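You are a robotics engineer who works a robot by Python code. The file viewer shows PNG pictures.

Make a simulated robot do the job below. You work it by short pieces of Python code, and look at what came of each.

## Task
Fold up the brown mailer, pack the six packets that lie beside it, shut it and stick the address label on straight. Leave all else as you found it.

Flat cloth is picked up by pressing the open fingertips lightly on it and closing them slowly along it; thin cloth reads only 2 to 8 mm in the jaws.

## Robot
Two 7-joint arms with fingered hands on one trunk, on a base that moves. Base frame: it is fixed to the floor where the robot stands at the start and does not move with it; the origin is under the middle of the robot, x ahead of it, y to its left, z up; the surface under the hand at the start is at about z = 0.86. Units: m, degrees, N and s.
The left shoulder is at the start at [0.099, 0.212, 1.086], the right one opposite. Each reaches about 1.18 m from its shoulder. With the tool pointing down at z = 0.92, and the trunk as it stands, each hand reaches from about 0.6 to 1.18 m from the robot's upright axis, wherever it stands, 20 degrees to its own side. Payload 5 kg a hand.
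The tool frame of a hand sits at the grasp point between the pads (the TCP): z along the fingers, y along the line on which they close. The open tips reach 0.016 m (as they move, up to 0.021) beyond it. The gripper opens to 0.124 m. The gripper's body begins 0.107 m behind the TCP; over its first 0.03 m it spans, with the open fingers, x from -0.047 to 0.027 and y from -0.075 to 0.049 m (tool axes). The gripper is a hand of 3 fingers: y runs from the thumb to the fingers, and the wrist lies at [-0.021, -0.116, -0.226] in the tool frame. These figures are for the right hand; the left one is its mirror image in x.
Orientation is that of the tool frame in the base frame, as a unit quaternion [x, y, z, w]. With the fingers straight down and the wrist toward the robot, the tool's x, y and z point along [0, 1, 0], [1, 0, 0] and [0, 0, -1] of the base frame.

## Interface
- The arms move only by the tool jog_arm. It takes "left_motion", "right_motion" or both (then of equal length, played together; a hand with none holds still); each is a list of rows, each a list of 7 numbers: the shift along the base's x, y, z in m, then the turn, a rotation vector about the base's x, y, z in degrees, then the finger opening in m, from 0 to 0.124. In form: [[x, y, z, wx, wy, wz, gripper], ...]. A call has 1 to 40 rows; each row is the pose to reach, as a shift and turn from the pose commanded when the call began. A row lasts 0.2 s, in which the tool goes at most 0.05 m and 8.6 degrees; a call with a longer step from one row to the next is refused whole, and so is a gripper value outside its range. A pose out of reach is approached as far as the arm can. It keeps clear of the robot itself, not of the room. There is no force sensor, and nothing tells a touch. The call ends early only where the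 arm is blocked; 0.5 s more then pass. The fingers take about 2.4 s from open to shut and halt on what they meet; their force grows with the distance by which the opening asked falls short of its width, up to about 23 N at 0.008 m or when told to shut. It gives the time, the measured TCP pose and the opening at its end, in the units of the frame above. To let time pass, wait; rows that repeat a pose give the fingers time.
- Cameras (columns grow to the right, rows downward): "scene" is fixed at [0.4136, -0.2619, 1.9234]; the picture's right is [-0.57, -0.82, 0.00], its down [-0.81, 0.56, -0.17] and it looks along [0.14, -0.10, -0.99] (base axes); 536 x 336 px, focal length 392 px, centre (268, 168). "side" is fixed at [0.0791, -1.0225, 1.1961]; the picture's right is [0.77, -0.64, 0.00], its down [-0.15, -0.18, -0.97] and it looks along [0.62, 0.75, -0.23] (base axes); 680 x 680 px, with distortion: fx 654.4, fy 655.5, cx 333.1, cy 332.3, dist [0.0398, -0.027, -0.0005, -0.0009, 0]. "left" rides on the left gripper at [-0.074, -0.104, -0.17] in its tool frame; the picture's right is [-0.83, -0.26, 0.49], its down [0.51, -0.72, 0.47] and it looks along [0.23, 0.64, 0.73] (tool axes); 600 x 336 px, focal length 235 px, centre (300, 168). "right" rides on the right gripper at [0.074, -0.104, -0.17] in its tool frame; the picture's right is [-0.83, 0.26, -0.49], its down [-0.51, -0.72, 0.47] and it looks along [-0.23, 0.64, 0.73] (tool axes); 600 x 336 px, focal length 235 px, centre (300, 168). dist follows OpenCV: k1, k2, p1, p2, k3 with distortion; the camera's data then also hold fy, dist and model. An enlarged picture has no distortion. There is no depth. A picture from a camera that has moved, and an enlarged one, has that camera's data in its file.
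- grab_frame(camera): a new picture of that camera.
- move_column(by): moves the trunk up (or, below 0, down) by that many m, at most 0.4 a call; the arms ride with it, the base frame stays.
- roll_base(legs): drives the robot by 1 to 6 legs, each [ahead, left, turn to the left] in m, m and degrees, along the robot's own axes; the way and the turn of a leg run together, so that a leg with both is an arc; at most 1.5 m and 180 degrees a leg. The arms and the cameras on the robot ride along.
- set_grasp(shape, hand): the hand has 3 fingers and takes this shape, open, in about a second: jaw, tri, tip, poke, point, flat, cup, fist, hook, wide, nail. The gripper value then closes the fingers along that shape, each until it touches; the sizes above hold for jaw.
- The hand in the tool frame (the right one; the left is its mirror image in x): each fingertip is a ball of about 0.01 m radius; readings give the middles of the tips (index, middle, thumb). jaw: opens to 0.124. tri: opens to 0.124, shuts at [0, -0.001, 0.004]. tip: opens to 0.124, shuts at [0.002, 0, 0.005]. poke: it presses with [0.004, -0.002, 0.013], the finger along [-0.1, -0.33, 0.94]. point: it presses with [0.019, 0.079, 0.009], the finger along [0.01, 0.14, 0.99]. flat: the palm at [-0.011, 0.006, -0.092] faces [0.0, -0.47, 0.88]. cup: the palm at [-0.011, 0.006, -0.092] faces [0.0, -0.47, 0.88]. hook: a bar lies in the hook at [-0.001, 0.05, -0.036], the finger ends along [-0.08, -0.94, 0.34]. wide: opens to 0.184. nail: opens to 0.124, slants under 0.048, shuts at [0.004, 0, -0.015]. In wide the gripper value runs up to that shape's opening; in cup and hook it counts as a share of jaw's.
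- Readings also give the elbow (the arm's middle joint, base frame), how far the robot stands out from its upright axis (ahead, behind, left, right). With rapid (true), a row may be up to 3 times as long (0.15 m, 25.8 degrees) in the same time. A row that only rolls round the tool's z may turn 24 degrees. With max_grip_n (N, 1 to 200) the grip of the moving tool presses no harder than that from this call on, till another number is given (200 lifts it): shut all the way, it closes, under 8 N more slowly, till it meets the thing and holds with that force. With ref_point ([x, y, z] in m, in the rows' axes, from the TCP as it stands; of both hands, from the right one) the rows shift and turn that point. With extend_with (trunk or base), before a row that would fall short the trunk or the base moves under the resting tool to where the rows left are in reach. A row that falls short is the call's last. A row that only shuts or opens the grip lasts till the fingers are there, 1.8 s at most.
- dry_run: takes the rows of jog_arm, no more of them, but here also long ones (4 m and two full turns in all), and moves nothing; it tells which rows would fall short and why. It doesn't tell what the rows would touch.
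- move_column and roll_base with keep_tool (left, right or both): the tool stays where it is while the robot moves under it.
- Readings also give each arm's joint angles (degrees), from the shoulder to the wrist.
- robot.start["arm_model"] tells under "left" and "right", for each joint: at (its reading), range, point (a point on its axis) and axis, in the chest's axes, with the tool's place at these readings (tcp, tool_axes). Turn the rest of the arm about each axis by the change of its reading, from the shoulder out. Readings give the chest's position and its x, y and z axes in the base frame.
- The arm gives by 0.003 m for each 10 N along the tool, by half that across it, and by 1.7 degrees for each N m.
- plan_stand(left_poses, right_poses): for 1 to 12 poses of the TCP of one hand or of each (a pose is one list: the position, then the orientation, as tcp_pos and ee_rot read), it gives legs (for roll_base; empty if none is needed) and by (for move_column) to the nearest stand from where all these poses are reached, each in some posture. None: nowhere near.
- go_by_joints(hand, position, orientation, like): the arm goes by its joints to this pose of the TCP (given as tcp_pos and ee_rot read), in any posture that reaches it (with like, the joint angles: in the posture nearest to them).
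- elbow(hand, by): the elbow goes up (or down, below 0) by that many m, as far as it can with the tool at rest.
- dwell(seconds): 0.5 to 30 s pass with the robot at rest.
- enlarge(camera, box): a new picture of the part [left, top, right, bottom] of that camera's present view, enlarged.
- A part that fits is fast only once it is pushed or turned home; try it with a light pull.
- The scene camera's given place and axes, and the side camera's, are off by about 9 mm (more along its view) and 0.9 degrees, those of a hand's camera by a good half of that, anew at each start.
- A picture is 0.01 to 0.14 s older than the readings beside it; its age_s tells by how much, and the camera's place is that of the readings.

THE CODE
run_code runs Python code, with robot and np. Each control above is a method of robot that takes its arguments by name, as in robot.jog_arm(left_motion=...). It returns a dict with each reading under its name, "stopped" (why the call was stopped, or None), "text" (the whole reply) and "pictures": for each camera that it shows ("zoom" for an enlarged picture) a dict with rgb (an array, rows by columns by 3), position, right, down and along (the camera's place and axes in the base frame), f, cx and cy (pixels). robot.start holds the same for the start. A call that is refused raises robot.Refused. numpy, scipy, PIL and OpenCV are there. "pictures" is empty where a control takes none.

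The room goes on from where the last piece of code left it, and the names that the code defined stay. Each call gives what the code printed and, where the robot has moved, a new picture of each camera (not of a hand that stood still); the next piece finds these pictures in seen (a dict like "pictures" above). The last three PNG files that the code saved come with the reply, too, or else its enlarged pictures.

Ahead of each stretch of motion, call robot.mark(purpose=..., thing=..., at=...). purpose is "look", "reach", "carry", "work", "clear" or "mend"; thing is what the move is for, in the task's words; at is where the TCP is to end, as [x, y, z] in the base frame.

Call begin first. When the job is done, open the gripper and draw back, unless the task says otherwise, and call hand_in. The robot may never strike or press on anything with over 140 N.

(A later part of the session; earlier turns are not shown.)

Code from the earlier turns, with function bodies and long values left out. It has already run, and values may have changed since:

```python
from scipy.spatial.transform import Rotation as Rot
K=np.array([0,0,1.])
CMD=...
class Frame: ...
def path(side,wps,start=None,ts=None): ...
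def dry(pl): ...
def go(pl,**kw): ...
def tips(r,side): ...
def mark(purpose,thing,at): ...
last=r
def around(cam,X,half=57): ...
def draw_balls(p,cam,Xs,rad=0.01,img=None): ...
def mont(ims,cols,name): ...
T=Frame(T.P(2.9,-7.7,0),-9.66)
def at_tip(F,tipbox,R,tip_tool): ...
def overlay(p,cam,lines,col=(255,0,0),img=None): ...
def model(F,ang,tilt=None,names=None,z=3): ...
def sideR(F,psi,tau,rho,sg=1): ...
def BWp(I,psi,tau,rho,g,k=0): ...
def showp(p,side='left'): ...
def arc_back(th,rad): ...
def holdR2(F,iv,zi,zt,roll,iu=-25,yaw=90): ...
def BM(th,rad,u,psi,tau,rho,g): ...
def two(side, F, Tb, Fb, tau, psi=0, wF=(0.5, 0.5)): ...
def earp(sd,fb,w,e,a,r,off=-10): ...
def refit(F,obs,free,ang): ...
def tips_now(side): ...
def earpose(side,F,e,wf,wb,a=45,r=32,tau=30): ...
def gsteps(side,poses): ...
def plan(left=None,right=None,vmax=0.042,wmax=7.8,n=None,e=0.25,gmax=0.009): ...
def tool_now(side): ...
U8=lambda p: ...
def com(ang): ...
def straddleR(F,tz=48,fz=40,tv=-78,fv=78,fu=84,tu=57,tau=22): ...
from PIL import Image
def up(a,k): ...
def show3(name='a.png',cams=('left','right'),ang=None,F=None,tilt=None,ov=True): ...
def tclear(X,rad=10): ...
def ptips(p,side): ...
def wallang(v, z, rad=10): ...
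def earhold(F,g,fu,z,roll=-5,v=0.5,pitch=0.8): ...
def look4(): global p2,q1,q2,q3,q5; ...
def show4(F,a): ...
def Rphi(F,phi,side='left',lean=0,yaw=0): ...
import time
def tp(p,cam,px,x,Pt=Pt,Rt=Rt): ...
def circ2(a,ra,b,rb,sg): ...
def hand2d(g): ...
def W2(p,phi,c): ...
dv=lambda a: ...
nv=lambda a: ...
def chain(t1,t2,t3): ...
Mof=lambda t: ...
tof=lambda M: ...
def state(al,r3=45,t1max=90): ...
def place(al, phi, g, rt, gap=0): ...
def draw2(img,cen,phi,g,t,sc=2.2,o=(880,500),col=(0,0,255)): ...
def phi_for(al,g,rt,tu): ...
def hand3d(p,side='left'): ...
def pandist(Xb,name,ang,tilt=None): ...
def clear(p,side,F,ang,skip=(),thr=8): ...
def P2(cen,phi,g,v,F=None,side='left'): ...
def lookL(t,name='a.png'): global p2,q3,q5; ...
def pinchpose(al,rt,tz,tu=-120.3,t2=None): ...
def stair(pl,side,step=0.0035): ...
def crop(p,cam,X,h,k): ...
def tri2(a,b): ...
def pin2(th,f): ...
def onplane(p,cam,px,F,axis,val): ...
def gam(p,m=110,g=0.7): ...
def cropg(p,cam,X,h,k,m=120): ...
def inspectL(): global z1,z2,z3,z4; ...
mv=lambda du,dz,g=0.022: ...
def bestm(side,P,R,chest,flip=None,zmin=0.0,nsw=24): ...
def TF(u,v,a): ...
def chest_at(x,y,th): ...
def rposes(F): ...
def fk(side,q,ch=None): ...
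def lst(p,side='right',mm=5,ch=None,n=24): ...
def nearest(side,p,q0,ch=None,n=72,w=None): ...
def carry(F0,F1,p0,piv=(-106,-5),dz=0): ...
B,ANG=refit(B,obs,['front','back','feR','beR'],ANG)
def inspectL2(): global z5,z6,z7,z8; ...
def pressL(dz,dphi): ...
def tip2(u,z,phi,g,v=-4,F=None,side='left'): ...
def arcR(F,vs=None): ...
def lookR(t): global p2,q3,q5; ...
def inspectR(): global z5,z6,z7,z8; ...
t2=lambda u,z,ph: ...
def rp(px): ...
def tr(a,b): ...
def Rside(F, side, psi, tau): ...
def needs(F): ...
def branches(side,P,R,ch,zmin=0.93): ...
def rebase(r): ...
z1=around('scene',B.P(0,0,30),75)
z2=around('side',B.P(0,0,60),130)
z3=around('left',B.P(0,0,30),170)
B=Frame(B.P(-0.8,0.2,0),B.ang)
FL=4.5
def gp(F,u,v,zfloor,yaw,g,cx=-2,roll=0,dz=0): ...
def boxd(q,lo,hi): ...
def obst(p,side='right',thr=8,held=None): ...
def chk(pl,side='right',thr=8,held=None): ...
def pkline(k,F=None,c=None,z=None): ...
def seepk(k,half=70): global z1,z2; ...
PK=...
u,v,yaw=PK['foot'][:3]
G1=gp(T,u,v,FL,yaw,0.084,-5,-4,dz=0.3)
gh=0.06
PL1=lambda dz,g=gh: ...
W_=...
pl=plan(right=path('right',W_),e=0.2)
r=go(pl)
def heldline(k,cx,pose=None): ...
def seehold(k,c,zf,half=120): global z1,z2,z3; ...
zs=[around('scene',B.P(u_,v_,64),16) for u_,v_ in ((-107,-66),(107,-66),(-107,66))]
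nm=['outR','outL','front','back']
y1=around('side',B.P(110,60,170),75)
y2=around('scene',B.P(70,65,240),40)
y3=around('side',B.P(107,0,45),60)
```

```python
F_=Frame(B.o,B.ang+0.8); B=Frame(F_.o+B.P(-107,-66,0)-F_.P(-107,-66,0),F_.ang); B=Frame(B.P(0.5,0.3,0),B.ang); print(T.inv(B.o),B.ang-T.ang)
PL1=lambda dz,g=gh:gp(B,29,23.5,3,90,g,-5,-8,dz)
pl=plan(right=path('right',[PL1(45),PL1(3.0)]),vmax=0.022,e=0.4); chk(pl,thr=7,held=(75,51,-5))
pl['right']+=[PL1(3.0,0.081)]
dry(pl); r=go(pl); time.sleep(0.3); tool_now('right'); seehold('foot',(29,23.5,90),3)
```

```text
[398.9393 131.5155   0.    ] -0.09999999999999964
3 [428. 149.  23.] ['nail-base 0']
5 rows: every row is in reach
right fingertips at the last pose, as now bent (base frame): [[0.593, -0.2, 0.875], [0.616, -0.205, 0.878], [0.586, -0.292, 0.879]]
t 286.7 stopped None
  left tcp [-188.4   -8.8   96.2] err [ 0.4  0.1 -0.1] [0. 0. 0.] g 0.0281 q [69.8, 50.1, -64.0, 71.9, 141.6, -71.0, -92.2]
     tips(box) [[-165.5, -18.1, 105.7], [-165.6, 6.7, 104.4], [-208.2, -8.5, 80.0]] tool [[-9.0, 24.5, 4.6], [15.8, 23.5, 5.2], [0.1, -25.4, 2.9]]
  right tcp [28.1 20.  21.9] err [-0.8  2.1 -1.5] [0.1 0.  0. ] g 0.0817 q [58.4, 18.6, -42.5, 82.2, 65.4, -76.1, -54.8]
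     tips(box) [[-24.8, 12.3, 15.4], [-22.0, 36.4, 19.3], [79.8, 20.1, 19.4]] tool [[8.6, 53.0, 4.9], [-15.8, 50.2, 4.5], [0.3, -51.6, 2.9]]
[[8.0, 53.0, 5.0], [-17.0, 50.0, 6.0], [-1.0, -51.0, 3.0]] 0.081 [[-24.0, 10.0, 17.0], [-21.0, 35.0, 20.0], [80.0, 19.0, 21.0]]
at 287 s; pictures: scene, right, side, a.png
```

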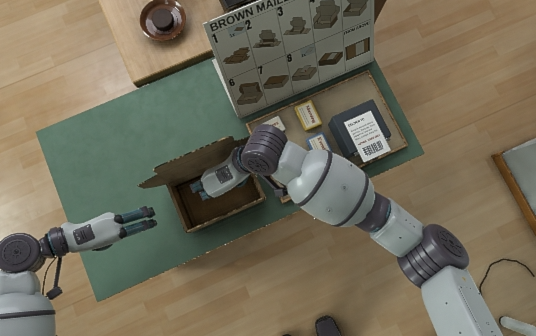

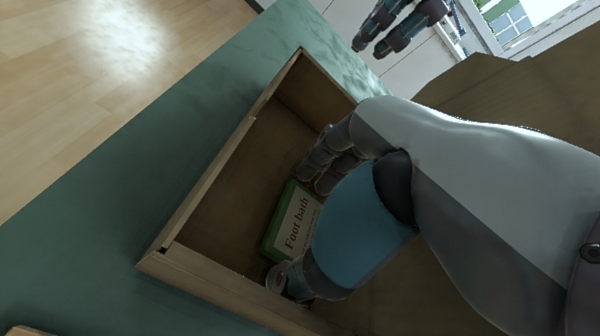

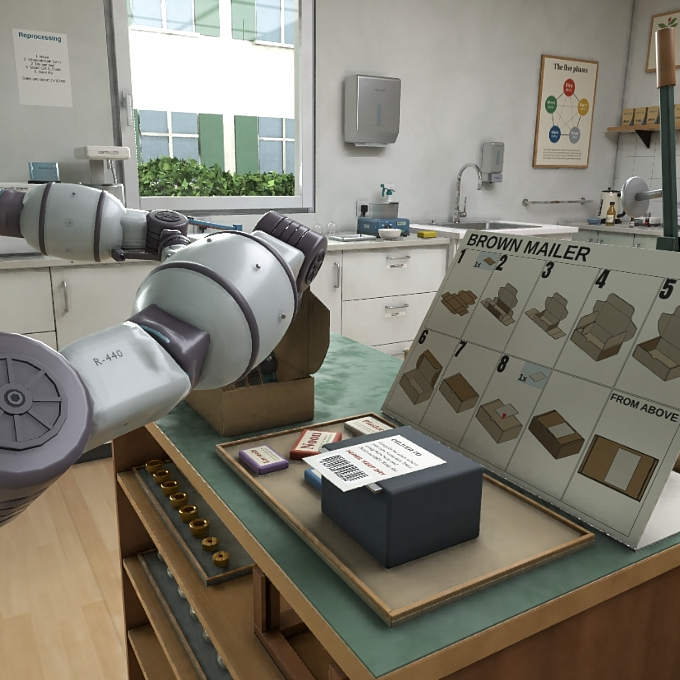

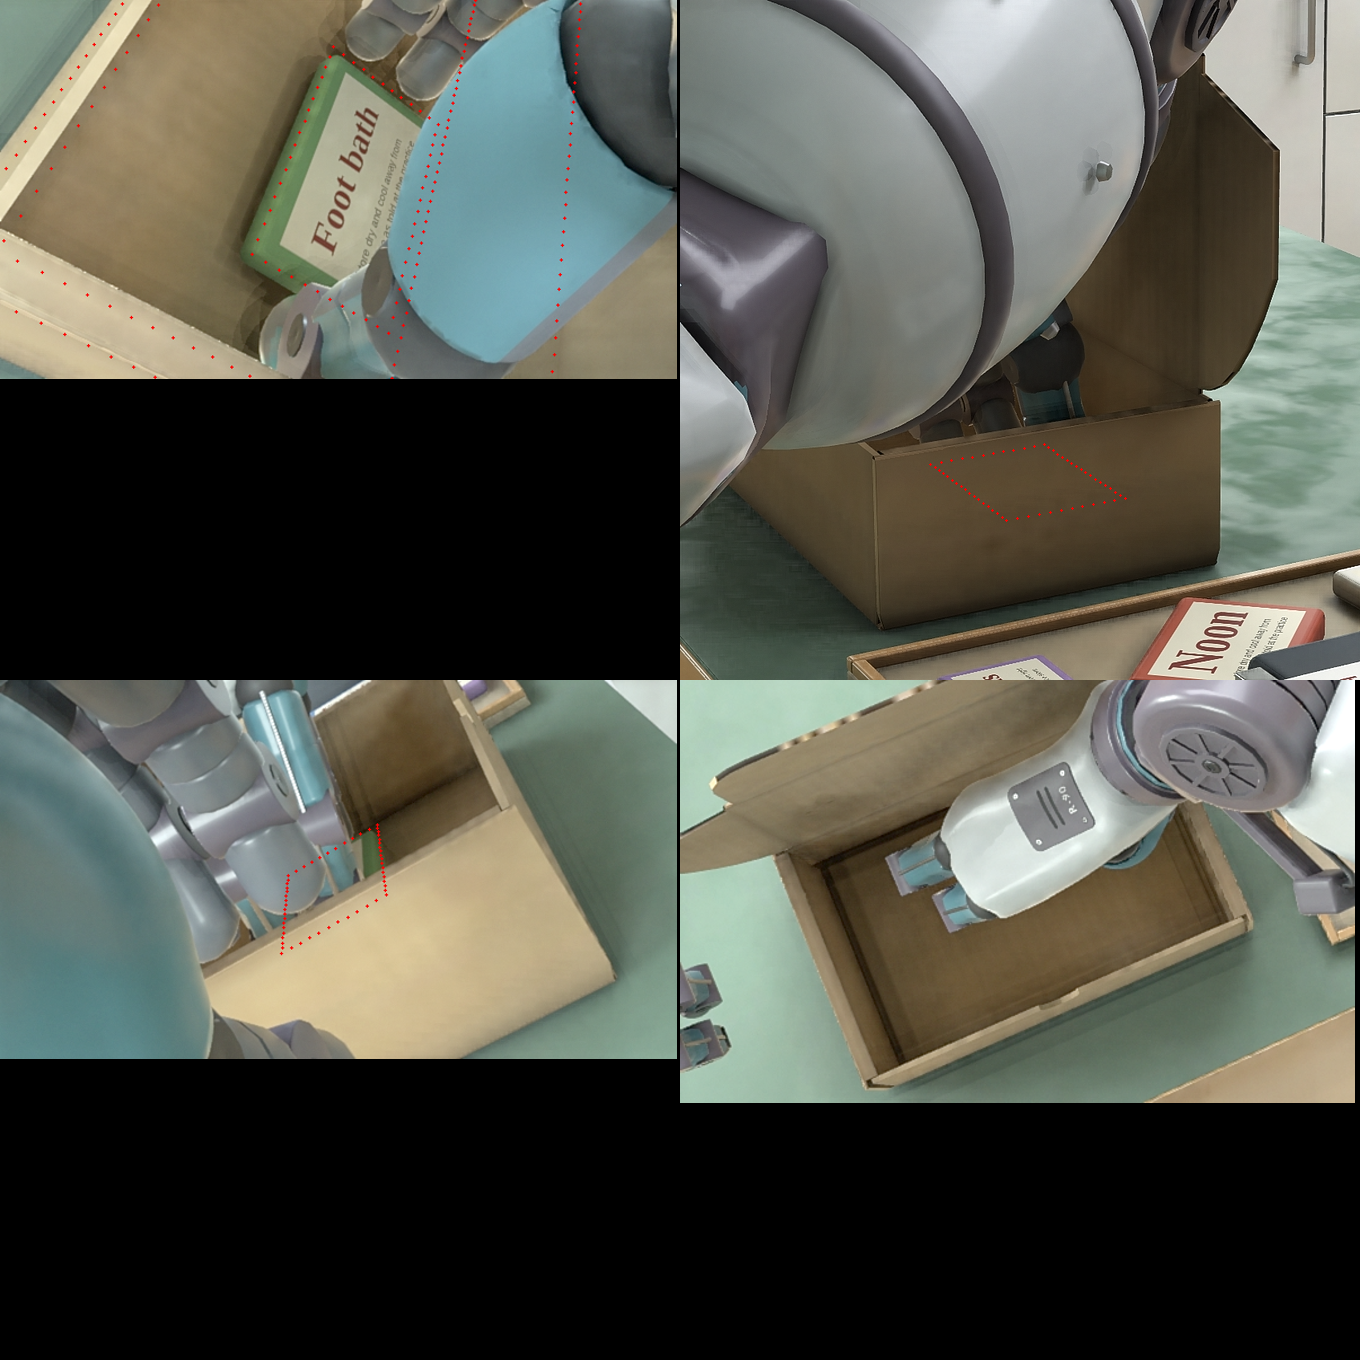

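```python
u,v,yaw=PK['plast'][:3]; gP=0.073
GP=lambda dz,du=2.5,dv=0,g=gP:gp(T,u+du,v+dv,FL,yaw-1,g,-2,3,dz)
W_=[PL1(40,0.081),gp(B,40,12,3,90,0.08,-5,-8,88),gp(T,570,125,FL,90,0.078,-3,-4,100),gp(T,668,180,FL,91,0.076,-2,1,80),GP(48,48,6),GP(20)]
pl=plan(right=path('right',W_),e=0.2,vmax=0.04); print(len(pl['right'])); chk(pl,thr=8); dry(pl)
stair(pl,'right')
mark('reach','Plasters packet',GP(0)[0]); r=go(pl); print(T.inv(r['right_elbow']),T.inv(tips(r,'right')).round(1))
rim=[T.P(np.array([[549.3,150,11],[549.3,270.5,11],[700,271.3,11]]))]
z1=around('right',T.P(575,236,14),45); z2=around('side',T.P(575,236,22),30); z3=around('scene',T.P(590,236,14),40)
mont([up(overlay(z1,'right',pkline('plast')+rim,img=gam(z1,200)),1.13),draw_balls(z2,'side',tips(last,'right'),0.009,img=overlay(z2,'side',pkline('plast')+rim)),up(overlay(z3,'scene',pkline('plast')+rim,img=gam(z3,200)),1.26)],2,'a.png')
```

```text
16
0 [428. 149.  37.] ['th-topR 8', 'th-inR 6']
16 rows: every row is in reach
right fingertips at the last pose, as now bent (base frame): [[0.644, -0.38, 0.896], [0.668, -0.386, 0.895], [0.638, -0.485, 0.899]]
t 290.5 stopped None
  left tcp [-188.6   -8.5   96.5] err [0.2 0.3 0.2] [0. 0. 0.] g 0.0281 q [69.8, 50.1, -63.9, 71.9, 141.6, -71.0, -92.2]
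     tips(box) [[-165.6, -17.8, 106.0], [-165.7, 7.0, 104.7], [-208.3, -8.2, 80.3]] tool [[-9.0, 24.5, 4.6], [15.8, 23.5, 5.2], [0.1, -25.4, 2.9]]
  right tcp [202.7 101.7  42.1] err [-2.1  0.4 -0.6] [ 0.1 -0.2 -0.1] g 0.0715 q [70.2, 20.5, -37.4, 54.0, 77.2, -89.7, -73.8]
     tips(box) [[158.4, 92.3, 36.7], [157.0, 116.5, 35.8], [249.1, 103.2, 39.1]] tool [[8.0, 44.6, 5.3], [-16.3, 45.4, 4.9], [-0.4, -46.4, 3.5]]
[ 804.865  -165.5028  245.5   ] [[557.5 223.5  36.7]
 [556.1 247.8  35.8]
 [648.3 234.2  39.1]]
at 290 s; pictures: scene, right, side, a.png
```

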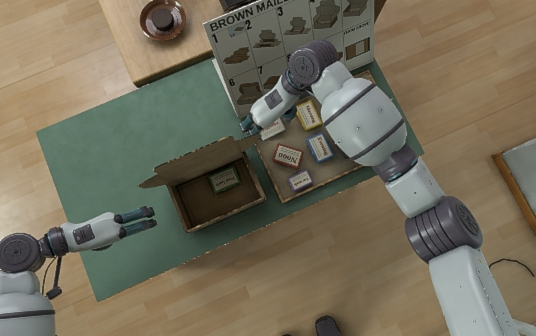

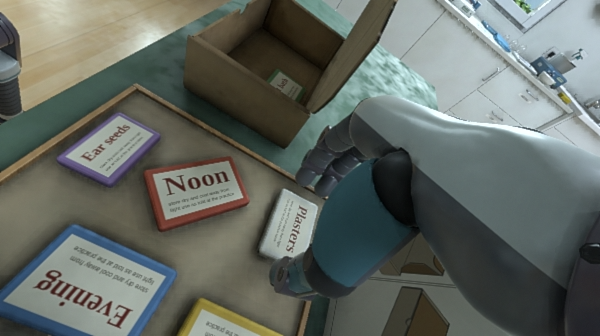

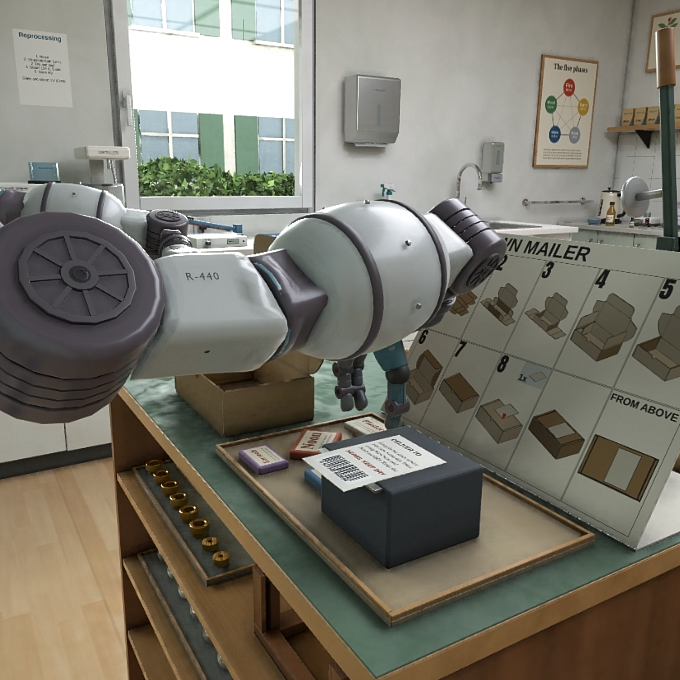

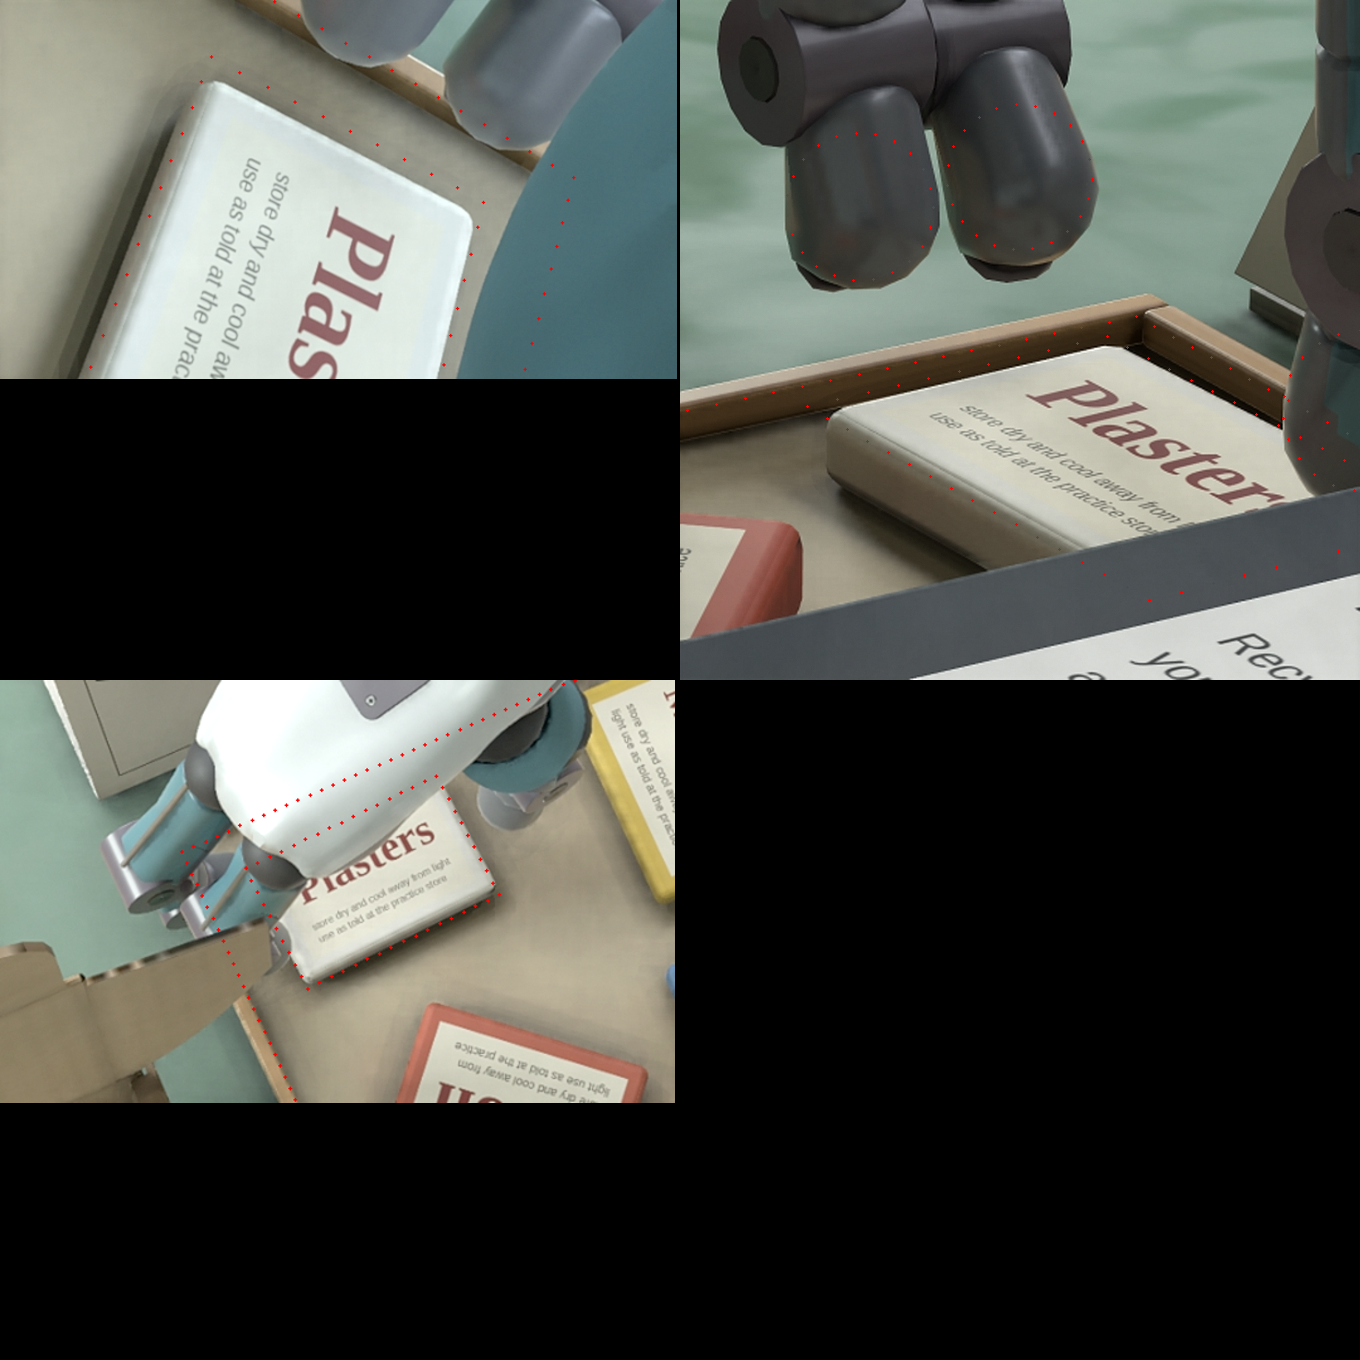

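```python
t_=T.inv(tips_now('right')); print(t_.round(1)); du=2.5+np.clip(558.2-t_[:2,0].mean(),-2,2); print(du)
gP=CMD['right'][2]
pl={'right':[GP(12,du,0,gP),GP(4,du,0,gP),GP(0.6,du,0,gP),GP(0.6,du-0.5,0,0.054)]}
r=go(pl,max_grip_n=10); time.sleep(0.7); tool_now('right'); print(T.inv(tips_now('right')).round(1)); seepk('plast',90)
```

```text
[[558.8 224.   37.7]
 [556.9 247.   36.7]
 [650.3 234.5  39.7]]
2.8321852081467114
t 292.2 stopped None
  left tcp [-188.6   -9.1   96.3] err [ 0.2 -0.3  0. ] [0. 0. 0.] g 0.0281 q [69.8, 50.1, -64.0, 71.8, 141.6, -71.0, -92.2]
     tips(box) [[-165.6, -18.4, 105.8], [-165.7, 6.4, 104.5], [-208.3, -8.9, 80.1]] tool [[-9.0, 24.5, 4.6], [15.8, 23.5, 5.2], [0.1, -25.4, 2.9]]
  right tcp [203.3 100.8  24.2] err [-1.3 -0.5  0.9] [0.3 0.2 0.1] g 0.066 q [69.4, 20.1, -37.2, 52.6, 77.1, -88.6, -75.4]
     tips(box) [[162.6, 90.2, 20.0], [159.9, 115.8, 18.3], [246.8, 102.1, 20.0]] tool [[9.2, 41.0, 4.4], [-16.6, 42.9, 4.9], [-0.2, -43.5, 4.4]]
[[9.0, 42.0, 5.0], [-17.0, 43.0, 5.0], [-1.0, -44.0, 4.0]] 0.054 [[163.0, 91.0, 19.0], [161.0, 116.0, 17.0], [248.0, 103.0, 20.0]]
[[562.1 222.6  18.7]
 [559.9 247.5  16.7]
 [647.4 234.   19.7]]
at 292 s; pictures: scene, right, side, a.png
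```

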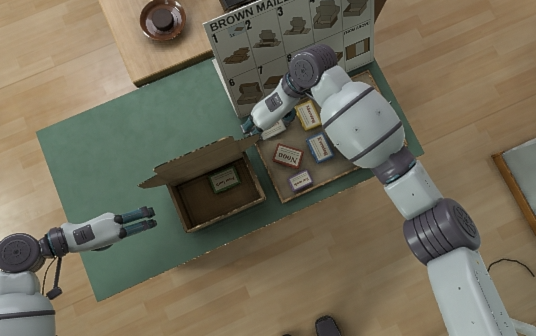

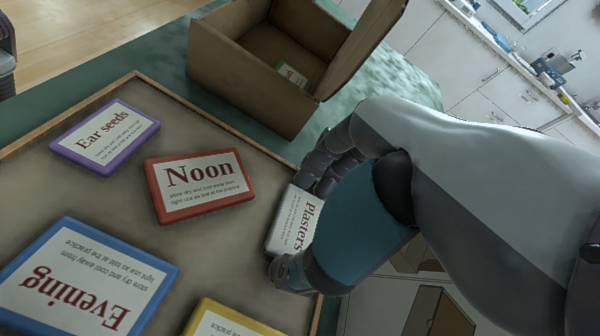

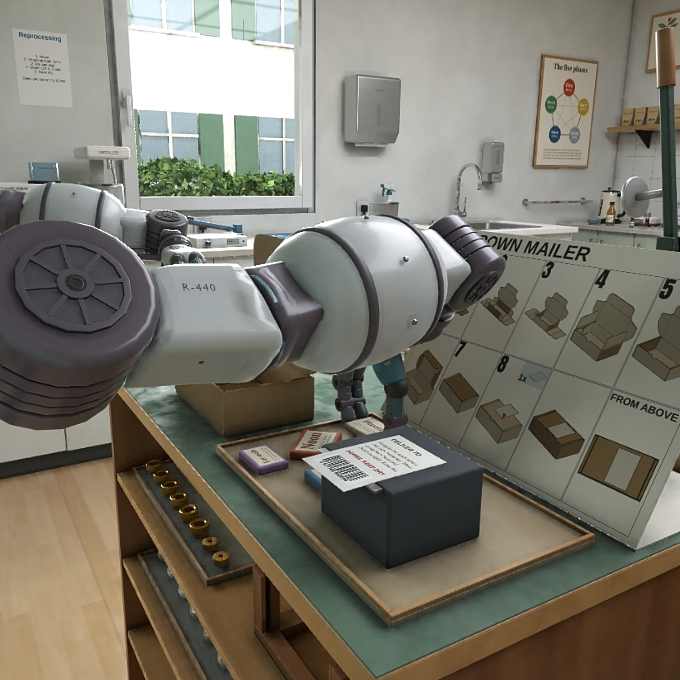

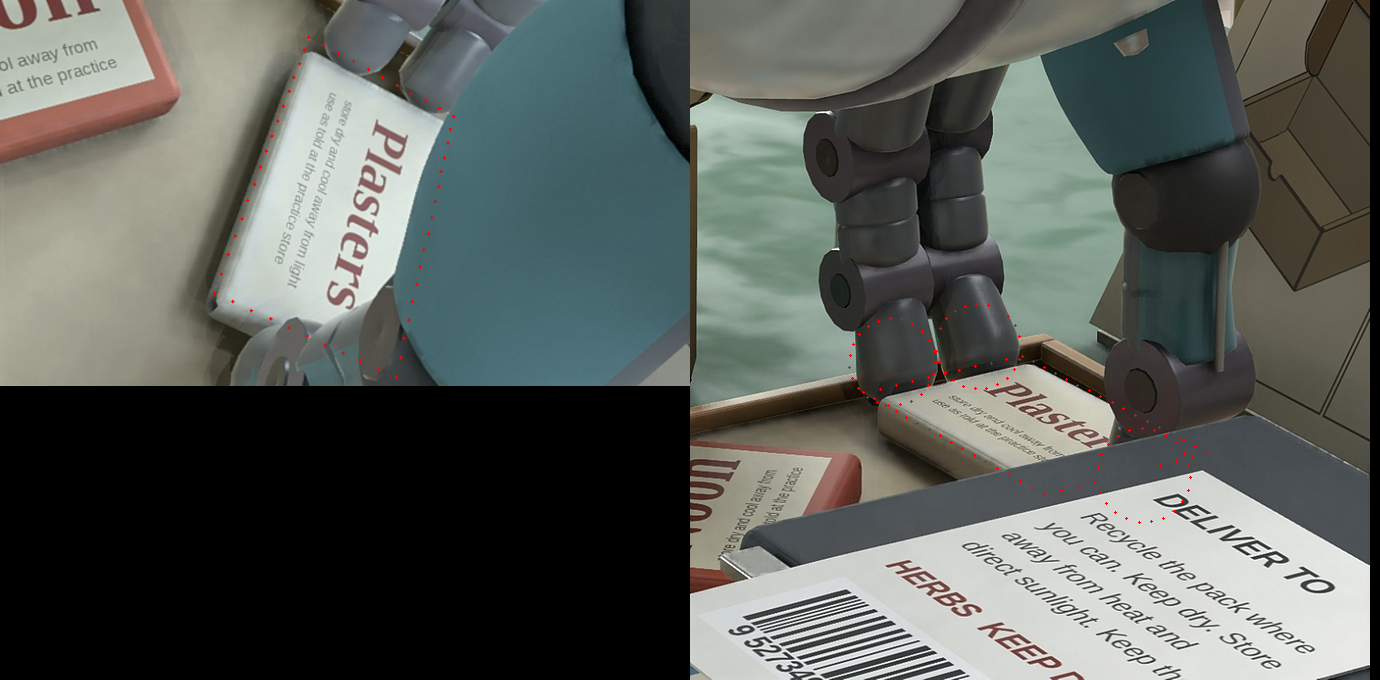

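```python
gh=0.054
PL2=lambda dz,g=gh:gp(B,29,-29,3,89.5,g,-2,3,dz)
W_=[GP(22,du+2,0,gh),GP(52,50,4,gh),gp(T,668,175,FL,91,gh,-2,3,85),gp(T,570,105,FL,90,gh,-2,3,100),gp(B,45,-29,3,89.5,gh,-2,3,88),PL2(45),PL2(1.8)]
pl=plan(right=path('right',W_,ts=[1.2,3,5.2,8.4,12,14,16.5]),e=0.15,vmax=0.043); print(len(pl['right'])); chk(pl,thr=7,held=(69,44,-2))
pl['right']+=[PL2(1.8,0.074)]
dry(pl); mark('carry','Plasters packet',PL2(0)[0]); r=go(pl); time.sleep(0.3); tool_now('right'); seehold('plast',(29,-29,90),3)
```

```text
20
18 [428. 101.  29.] ['nail-base 6']
19 [428. 101.  23.] ['nail-base 0']
21 rows: every row is in reach
right fingertips at the last pose, as now bent (base frame): [[0.543, -0.196, 0.876], [0.568, -0.198, 0.875], [0.537, -0.281, 0.878]]
t 297.1 stopped None
  left tcp [-188.5   -8.6   96.2] err [ 0.3  0.2 -0.1] [0. 0. 0.] g 0.0281 q [69.8, 50.1, -64.0, 71.8, 141.6, -71.0, -92.2]
     tips(box) [[-165.6, -17.9, 105.7], [-165.7, 6.9, 104.4], [-208.3, -8.3, 80.0]] tool [[-9.0, 24.5, 4.6], [15.8, 23.5, 5.2], [0.1, -25.4, 2.9]]
  right tcp [ 27.9 -29.7  23.4] err [-1.1  1.   0.4] [0.1 0.  0. ] g 0.0727 q [57.8, 19.0, -42.6, 83.3, 70.6, -82.8, -48.3]
     tips(box) [[-19.1, -38.7, 18.5], [-19.6, -13.9, 17.2], [76.0, -29.8, 20.4]] tool [[9.1, 46.9, 5.0], [-15.7, 47.6, 5.0], [-0.5, -48.1, 3.4]]
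[[9.0, 47.0, 5.0], [-17.0, 48.0, 5.0], [-0.0, -48.0, 4.0]] 0.074 [[-18.0, -39.0, 18.0], [-19.0, -14.0, 17.0], [77.0, -31.0, 20.0]]
at 297 s; pictures: scene, right, side, a.png
```

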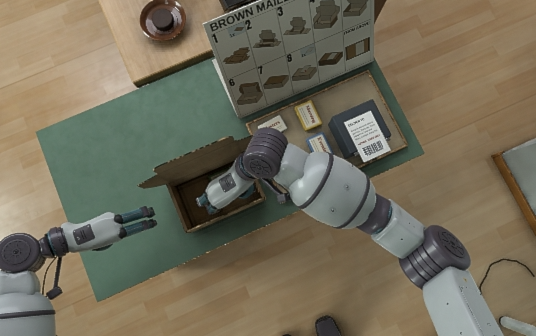

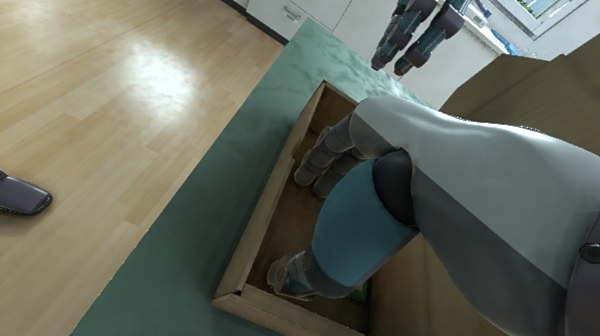

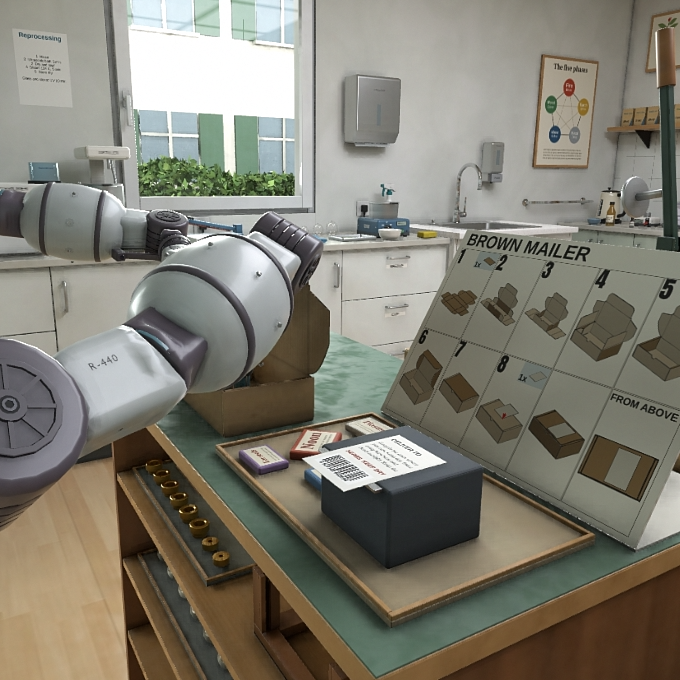

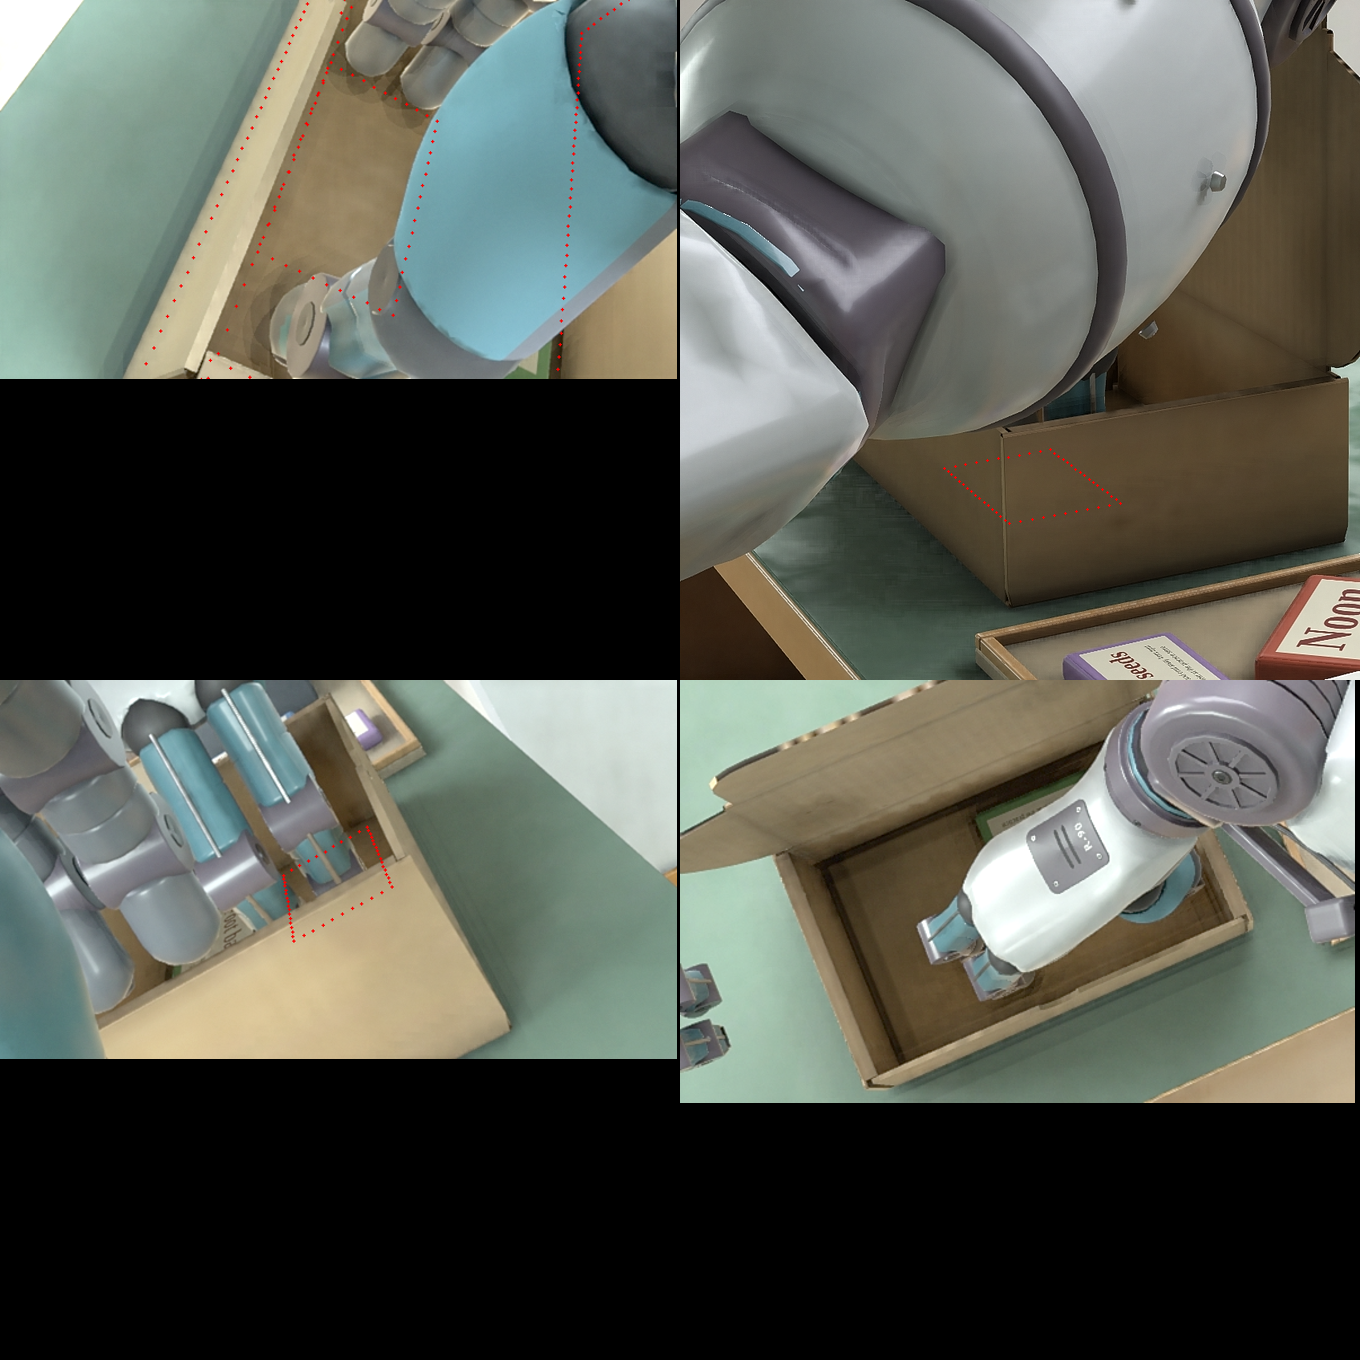

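```python
z3=around('scene',T.P(600,236,14),28); z2=around('side',T.P(580,236,16),30)
mont([up(overlay(z3,'scene',pkline('plast')+rim,img=gam(z3,200)),1.26),overlay(z2,'side',pkline('plast')+rim)],2,'a.png')
y3=around('side',T.P(600,60,10),16); Image.fromarray(U8(y3)).save('b.png')
```

```text
at 297 s; pictures: a.png, b.png
```

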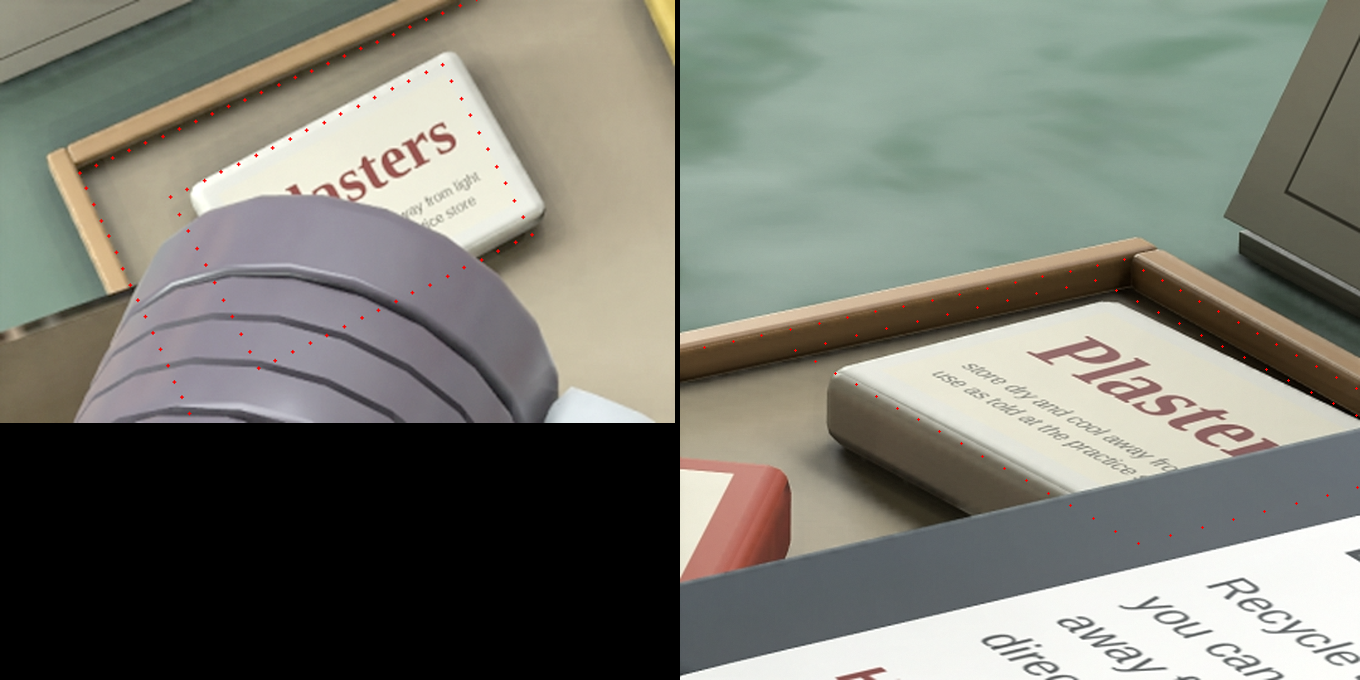

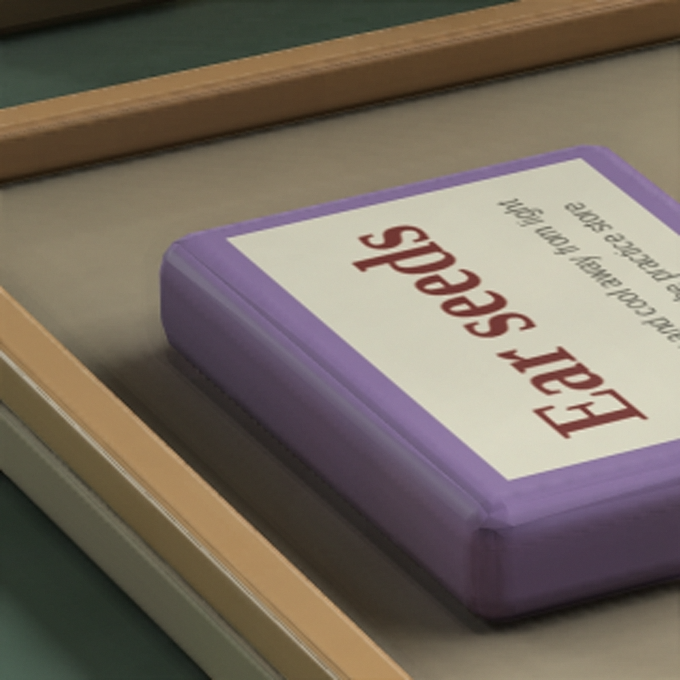

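```python
def gp(F,u,v,zfloor,yaw,g,cx=-2,roll=0,dz=0,pitch=0.9):
    R=F.R(yaw,pitch,roll); return (at_tip(F,(u,v,zfloor+13.6+dz),R,(cx,0,4.5)),R,g)
PK['plast']=(605.5,234.7,92,69,44,12); u,v,yaw=PK['plast'][:3]; gP=0.074
GP=lambda dz,du=1.2,dv=0,g=gP,roll=0:gp(T,u+du,v+dv,FL,yaw,g,-3,roll,dz)
print(T.inv(ptips(GP(-1.3),'right')).round(1))
W_=[PL2(40,gP),gp(B,45,-25,3,90,gP,-2,2,88),gp(T,570,112,FL,90,gP,-2,2,100),gp(T,668,180,FL,91,gP,-2,2,80),GP(48,46,6,roll=2),GP(20),GP(-1.5)]
pl=plan(right=path('right',W_,ts=[1.6,3.4,6.6,9.6,11.6,13.4,15.2]),e=0.12,vmax=0.043); print(len(pl['right'])); chk(pl,thr=7)
pl['right']+=[GP(-1.5,g=0.054)]
dry(pl); mark('mend','Plasters packet',GP(0)[0]); r=go(pl,max_grip_n=10); time.sleep(0.6); print(T.inv(tips_now('right')).round(1)); seepk('plast',90)
```

```text
[[560.1 221.9  16.8]
 [558.7 245.6  17.1]
 [654.3 233.4  16.6]]
19
20 rows: every row is in reach
right fingertips at the last pose, as now bent (base frame): [[0.642, -0.388, 0.875], [0.666, -0.392, 0.875], [0.638, -0.484, 0.875]]
t 301.9 stopped None
  left tcp [-188.6  -10.    97.9] err [ 0.2 -1.2  1.6] [0. 0. 0.] g 0.0281 q [69.7, 50.1, -64.0, 71.8, 141.6, -71.0, -92.3]
     tips(box) [[-165.7, -19.3, 107.4], [-165.8, 5.5, 106.1], [-208.4, -9.8, 81.7]] tool [[-9.0, 24.5, 4.6], [15.8, 23.5, 5.2], [0.1, -25.4, 2.9]]
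  right tcp [207.5 101.1  23.9] err [-0.3  0.6  2.8] [ 0.1 -0.5  0.1] g 0.0667 q [67.8, 21.3, -36.2, 55.5, 77.1, -87.0, -76.7]
     tips(box) [[166.7, 90.1, 18.8], [165.5, 115.8, 20.0], [254.0, 102.5, 19.5]] tool [[9.5, 41.2, 5.3], [-16.3, 41.4, 4.2], [0.4, -46.6, 4.1]]
[[566.2 222.2  16.7]
 [565.1 246.4  16.7]
 [653.5 234.1  16.7]]
at 302 s; pictures: scene, right, side, a.png
```

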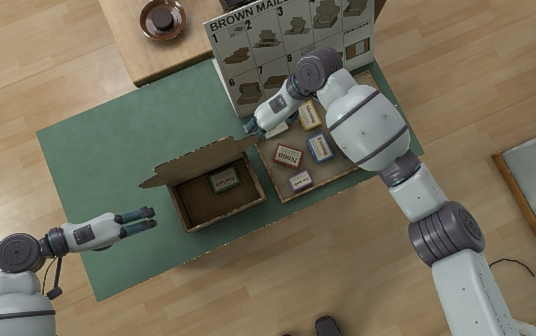

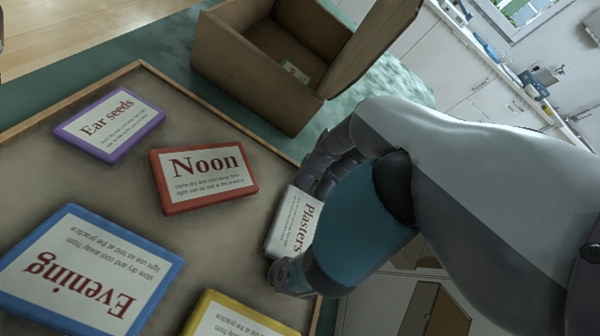

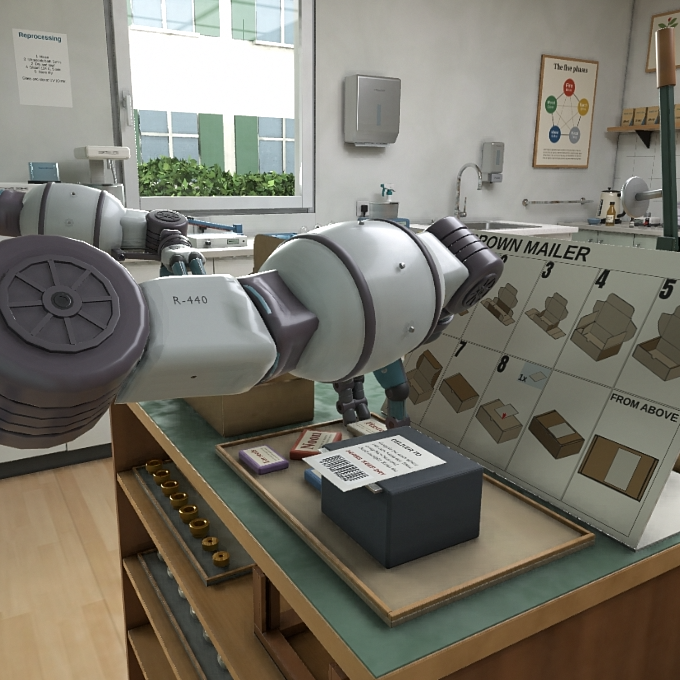

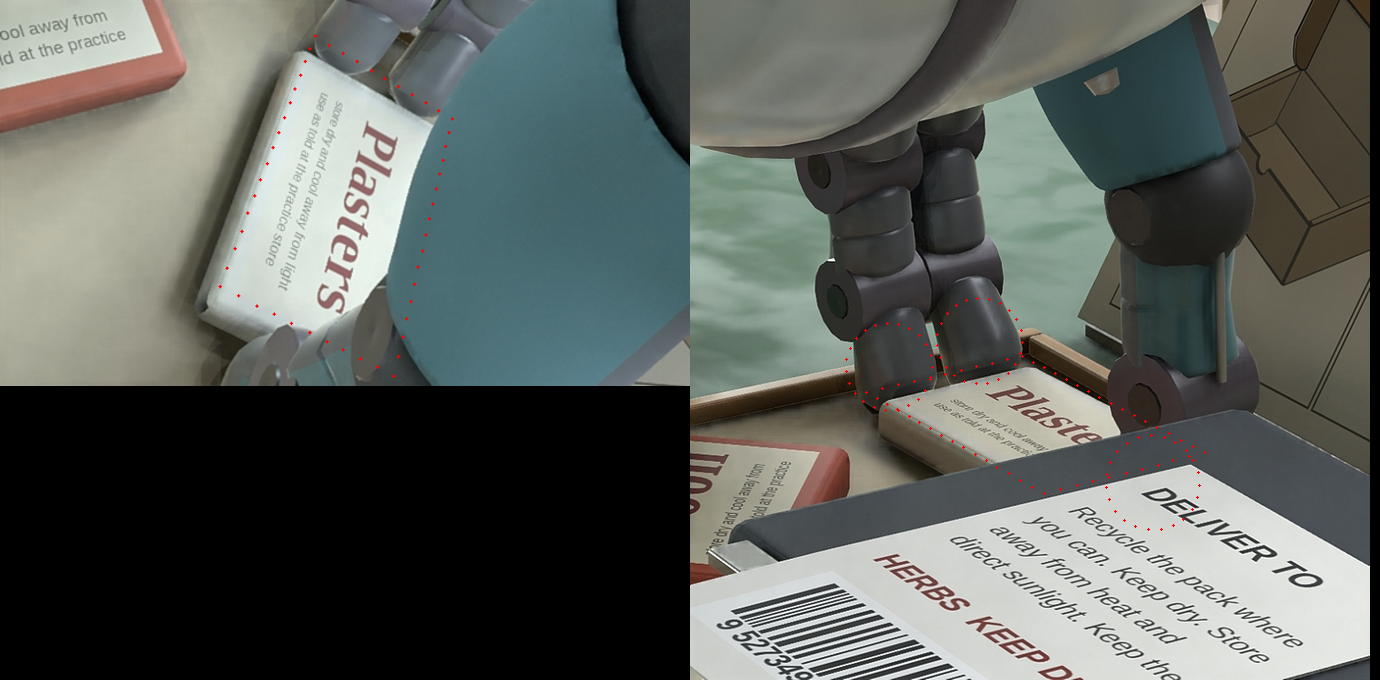

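```python
gh=0.054
mark('carry','Plasters packet',PL2(0)[0])
r=go({'right':[GP(4,g=gh),GP(12,2,g=gh),GP(24,6,g=gh)]})
if r['right_gripper_width']>0.062:
    PL2=lambda dz,g=gh:gp(B,27.5,-29,3,90,g,-3,0,dz)
    W_=[GP(52,48,4,gh,2),gp(T,668,175,FL,91,gh,-3,2,85),gp(T,570,105,FL,90,gh,-3,1,100),gp(B,45,-29,3,90,gh,-3,0,88),PL2(45),PL2(1.0)]
    pl=plan(right=path('right',W_,ts=[1.8,4,7.2,10.8,12.8,15.3]),e=0.15,vmax=0.043); print(len(pl['right'])); chk(pl,thr=7,held=(69,44,-3))
    r=go(pl); print(r['right_gripper_width'])
    seehold('plast',(29,-29,90),3)
else: seepk('plast',90)
```

```text
t 302.9 stopped None
  left tcp [-189.1   -9.3   98.1] err [-0.3 -0.5  1.8] [0.1 0.  0. ] g 0.0281 q [69.8, 50.1, -63.9, 71.9, 141.6, -71.0, -92.2]
     tips(box) [[-166.2, -18.6, 107.6], [-166.3, 6.2, 106.3], [-208.9, -9.0, 81.9]] tool [[-9.0, 24.5, 4.6], [15.8, 23.5, 5.2], [0.1, -25.4, 2.9]]
  right tcp [212.3 101.3  46.5] err [-0.2  0.8 -0.1] [ 0.2 -0.1 -0. ] g 0.063 q [68.7, 22.6, -36.8, 57.4, 78.7, -87.9, -75.1]
     tips(box) [[173.4, 91.5, 41.9], [172.5, 116.2, 42.1], [257.0, 103.1, 42.3]] tool [[8.4, 39.2, 5.1], [-16.3, 39.2, 5.0], [-0.1, -44.8, 3.6]]
18
17 [426.  99.  22.] ['nail-base 1']
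t 306.9 stopped None
  left tcp [-189.2   -9.1   97.8] err [-0.4 -0.3  1.5] [0. 0. 0.] g 0.0281 q [69.9, 50.2, -63.9, 72.0, 141.5, -70.9, -92.1]
     tips(box) [[-166.2, -18.4, 107.3], [-166.3, 6.4, 106.0], [-208.9, -8.9, 81.6]] tool [[-9.0, 24.5, 4.6], [15.8, 23.5, 5.2], [0.1, -25.4, 2.9]]
  right tcp [ 26.1 -31.8  22. ] err [-1.5  0.2 -0.1] [-0.1  0.  -0.1] g 0.0628 q [56.6, 19.9, -42.1, 85.7, 70.0, -80.6, -49.5]
     tips(box) [[-13.2, -40.1, 17.5], [-13.2, -15.4, 17.6], [70.8, -31.7, 17.7]] tool [[8.4, 39.2, 5.1], [-16.3, 39.2, 5.0], [-0.1, -44.8, 3.6]]
0.0628
at 307 s; pictures: scene, right, side, a.png
```

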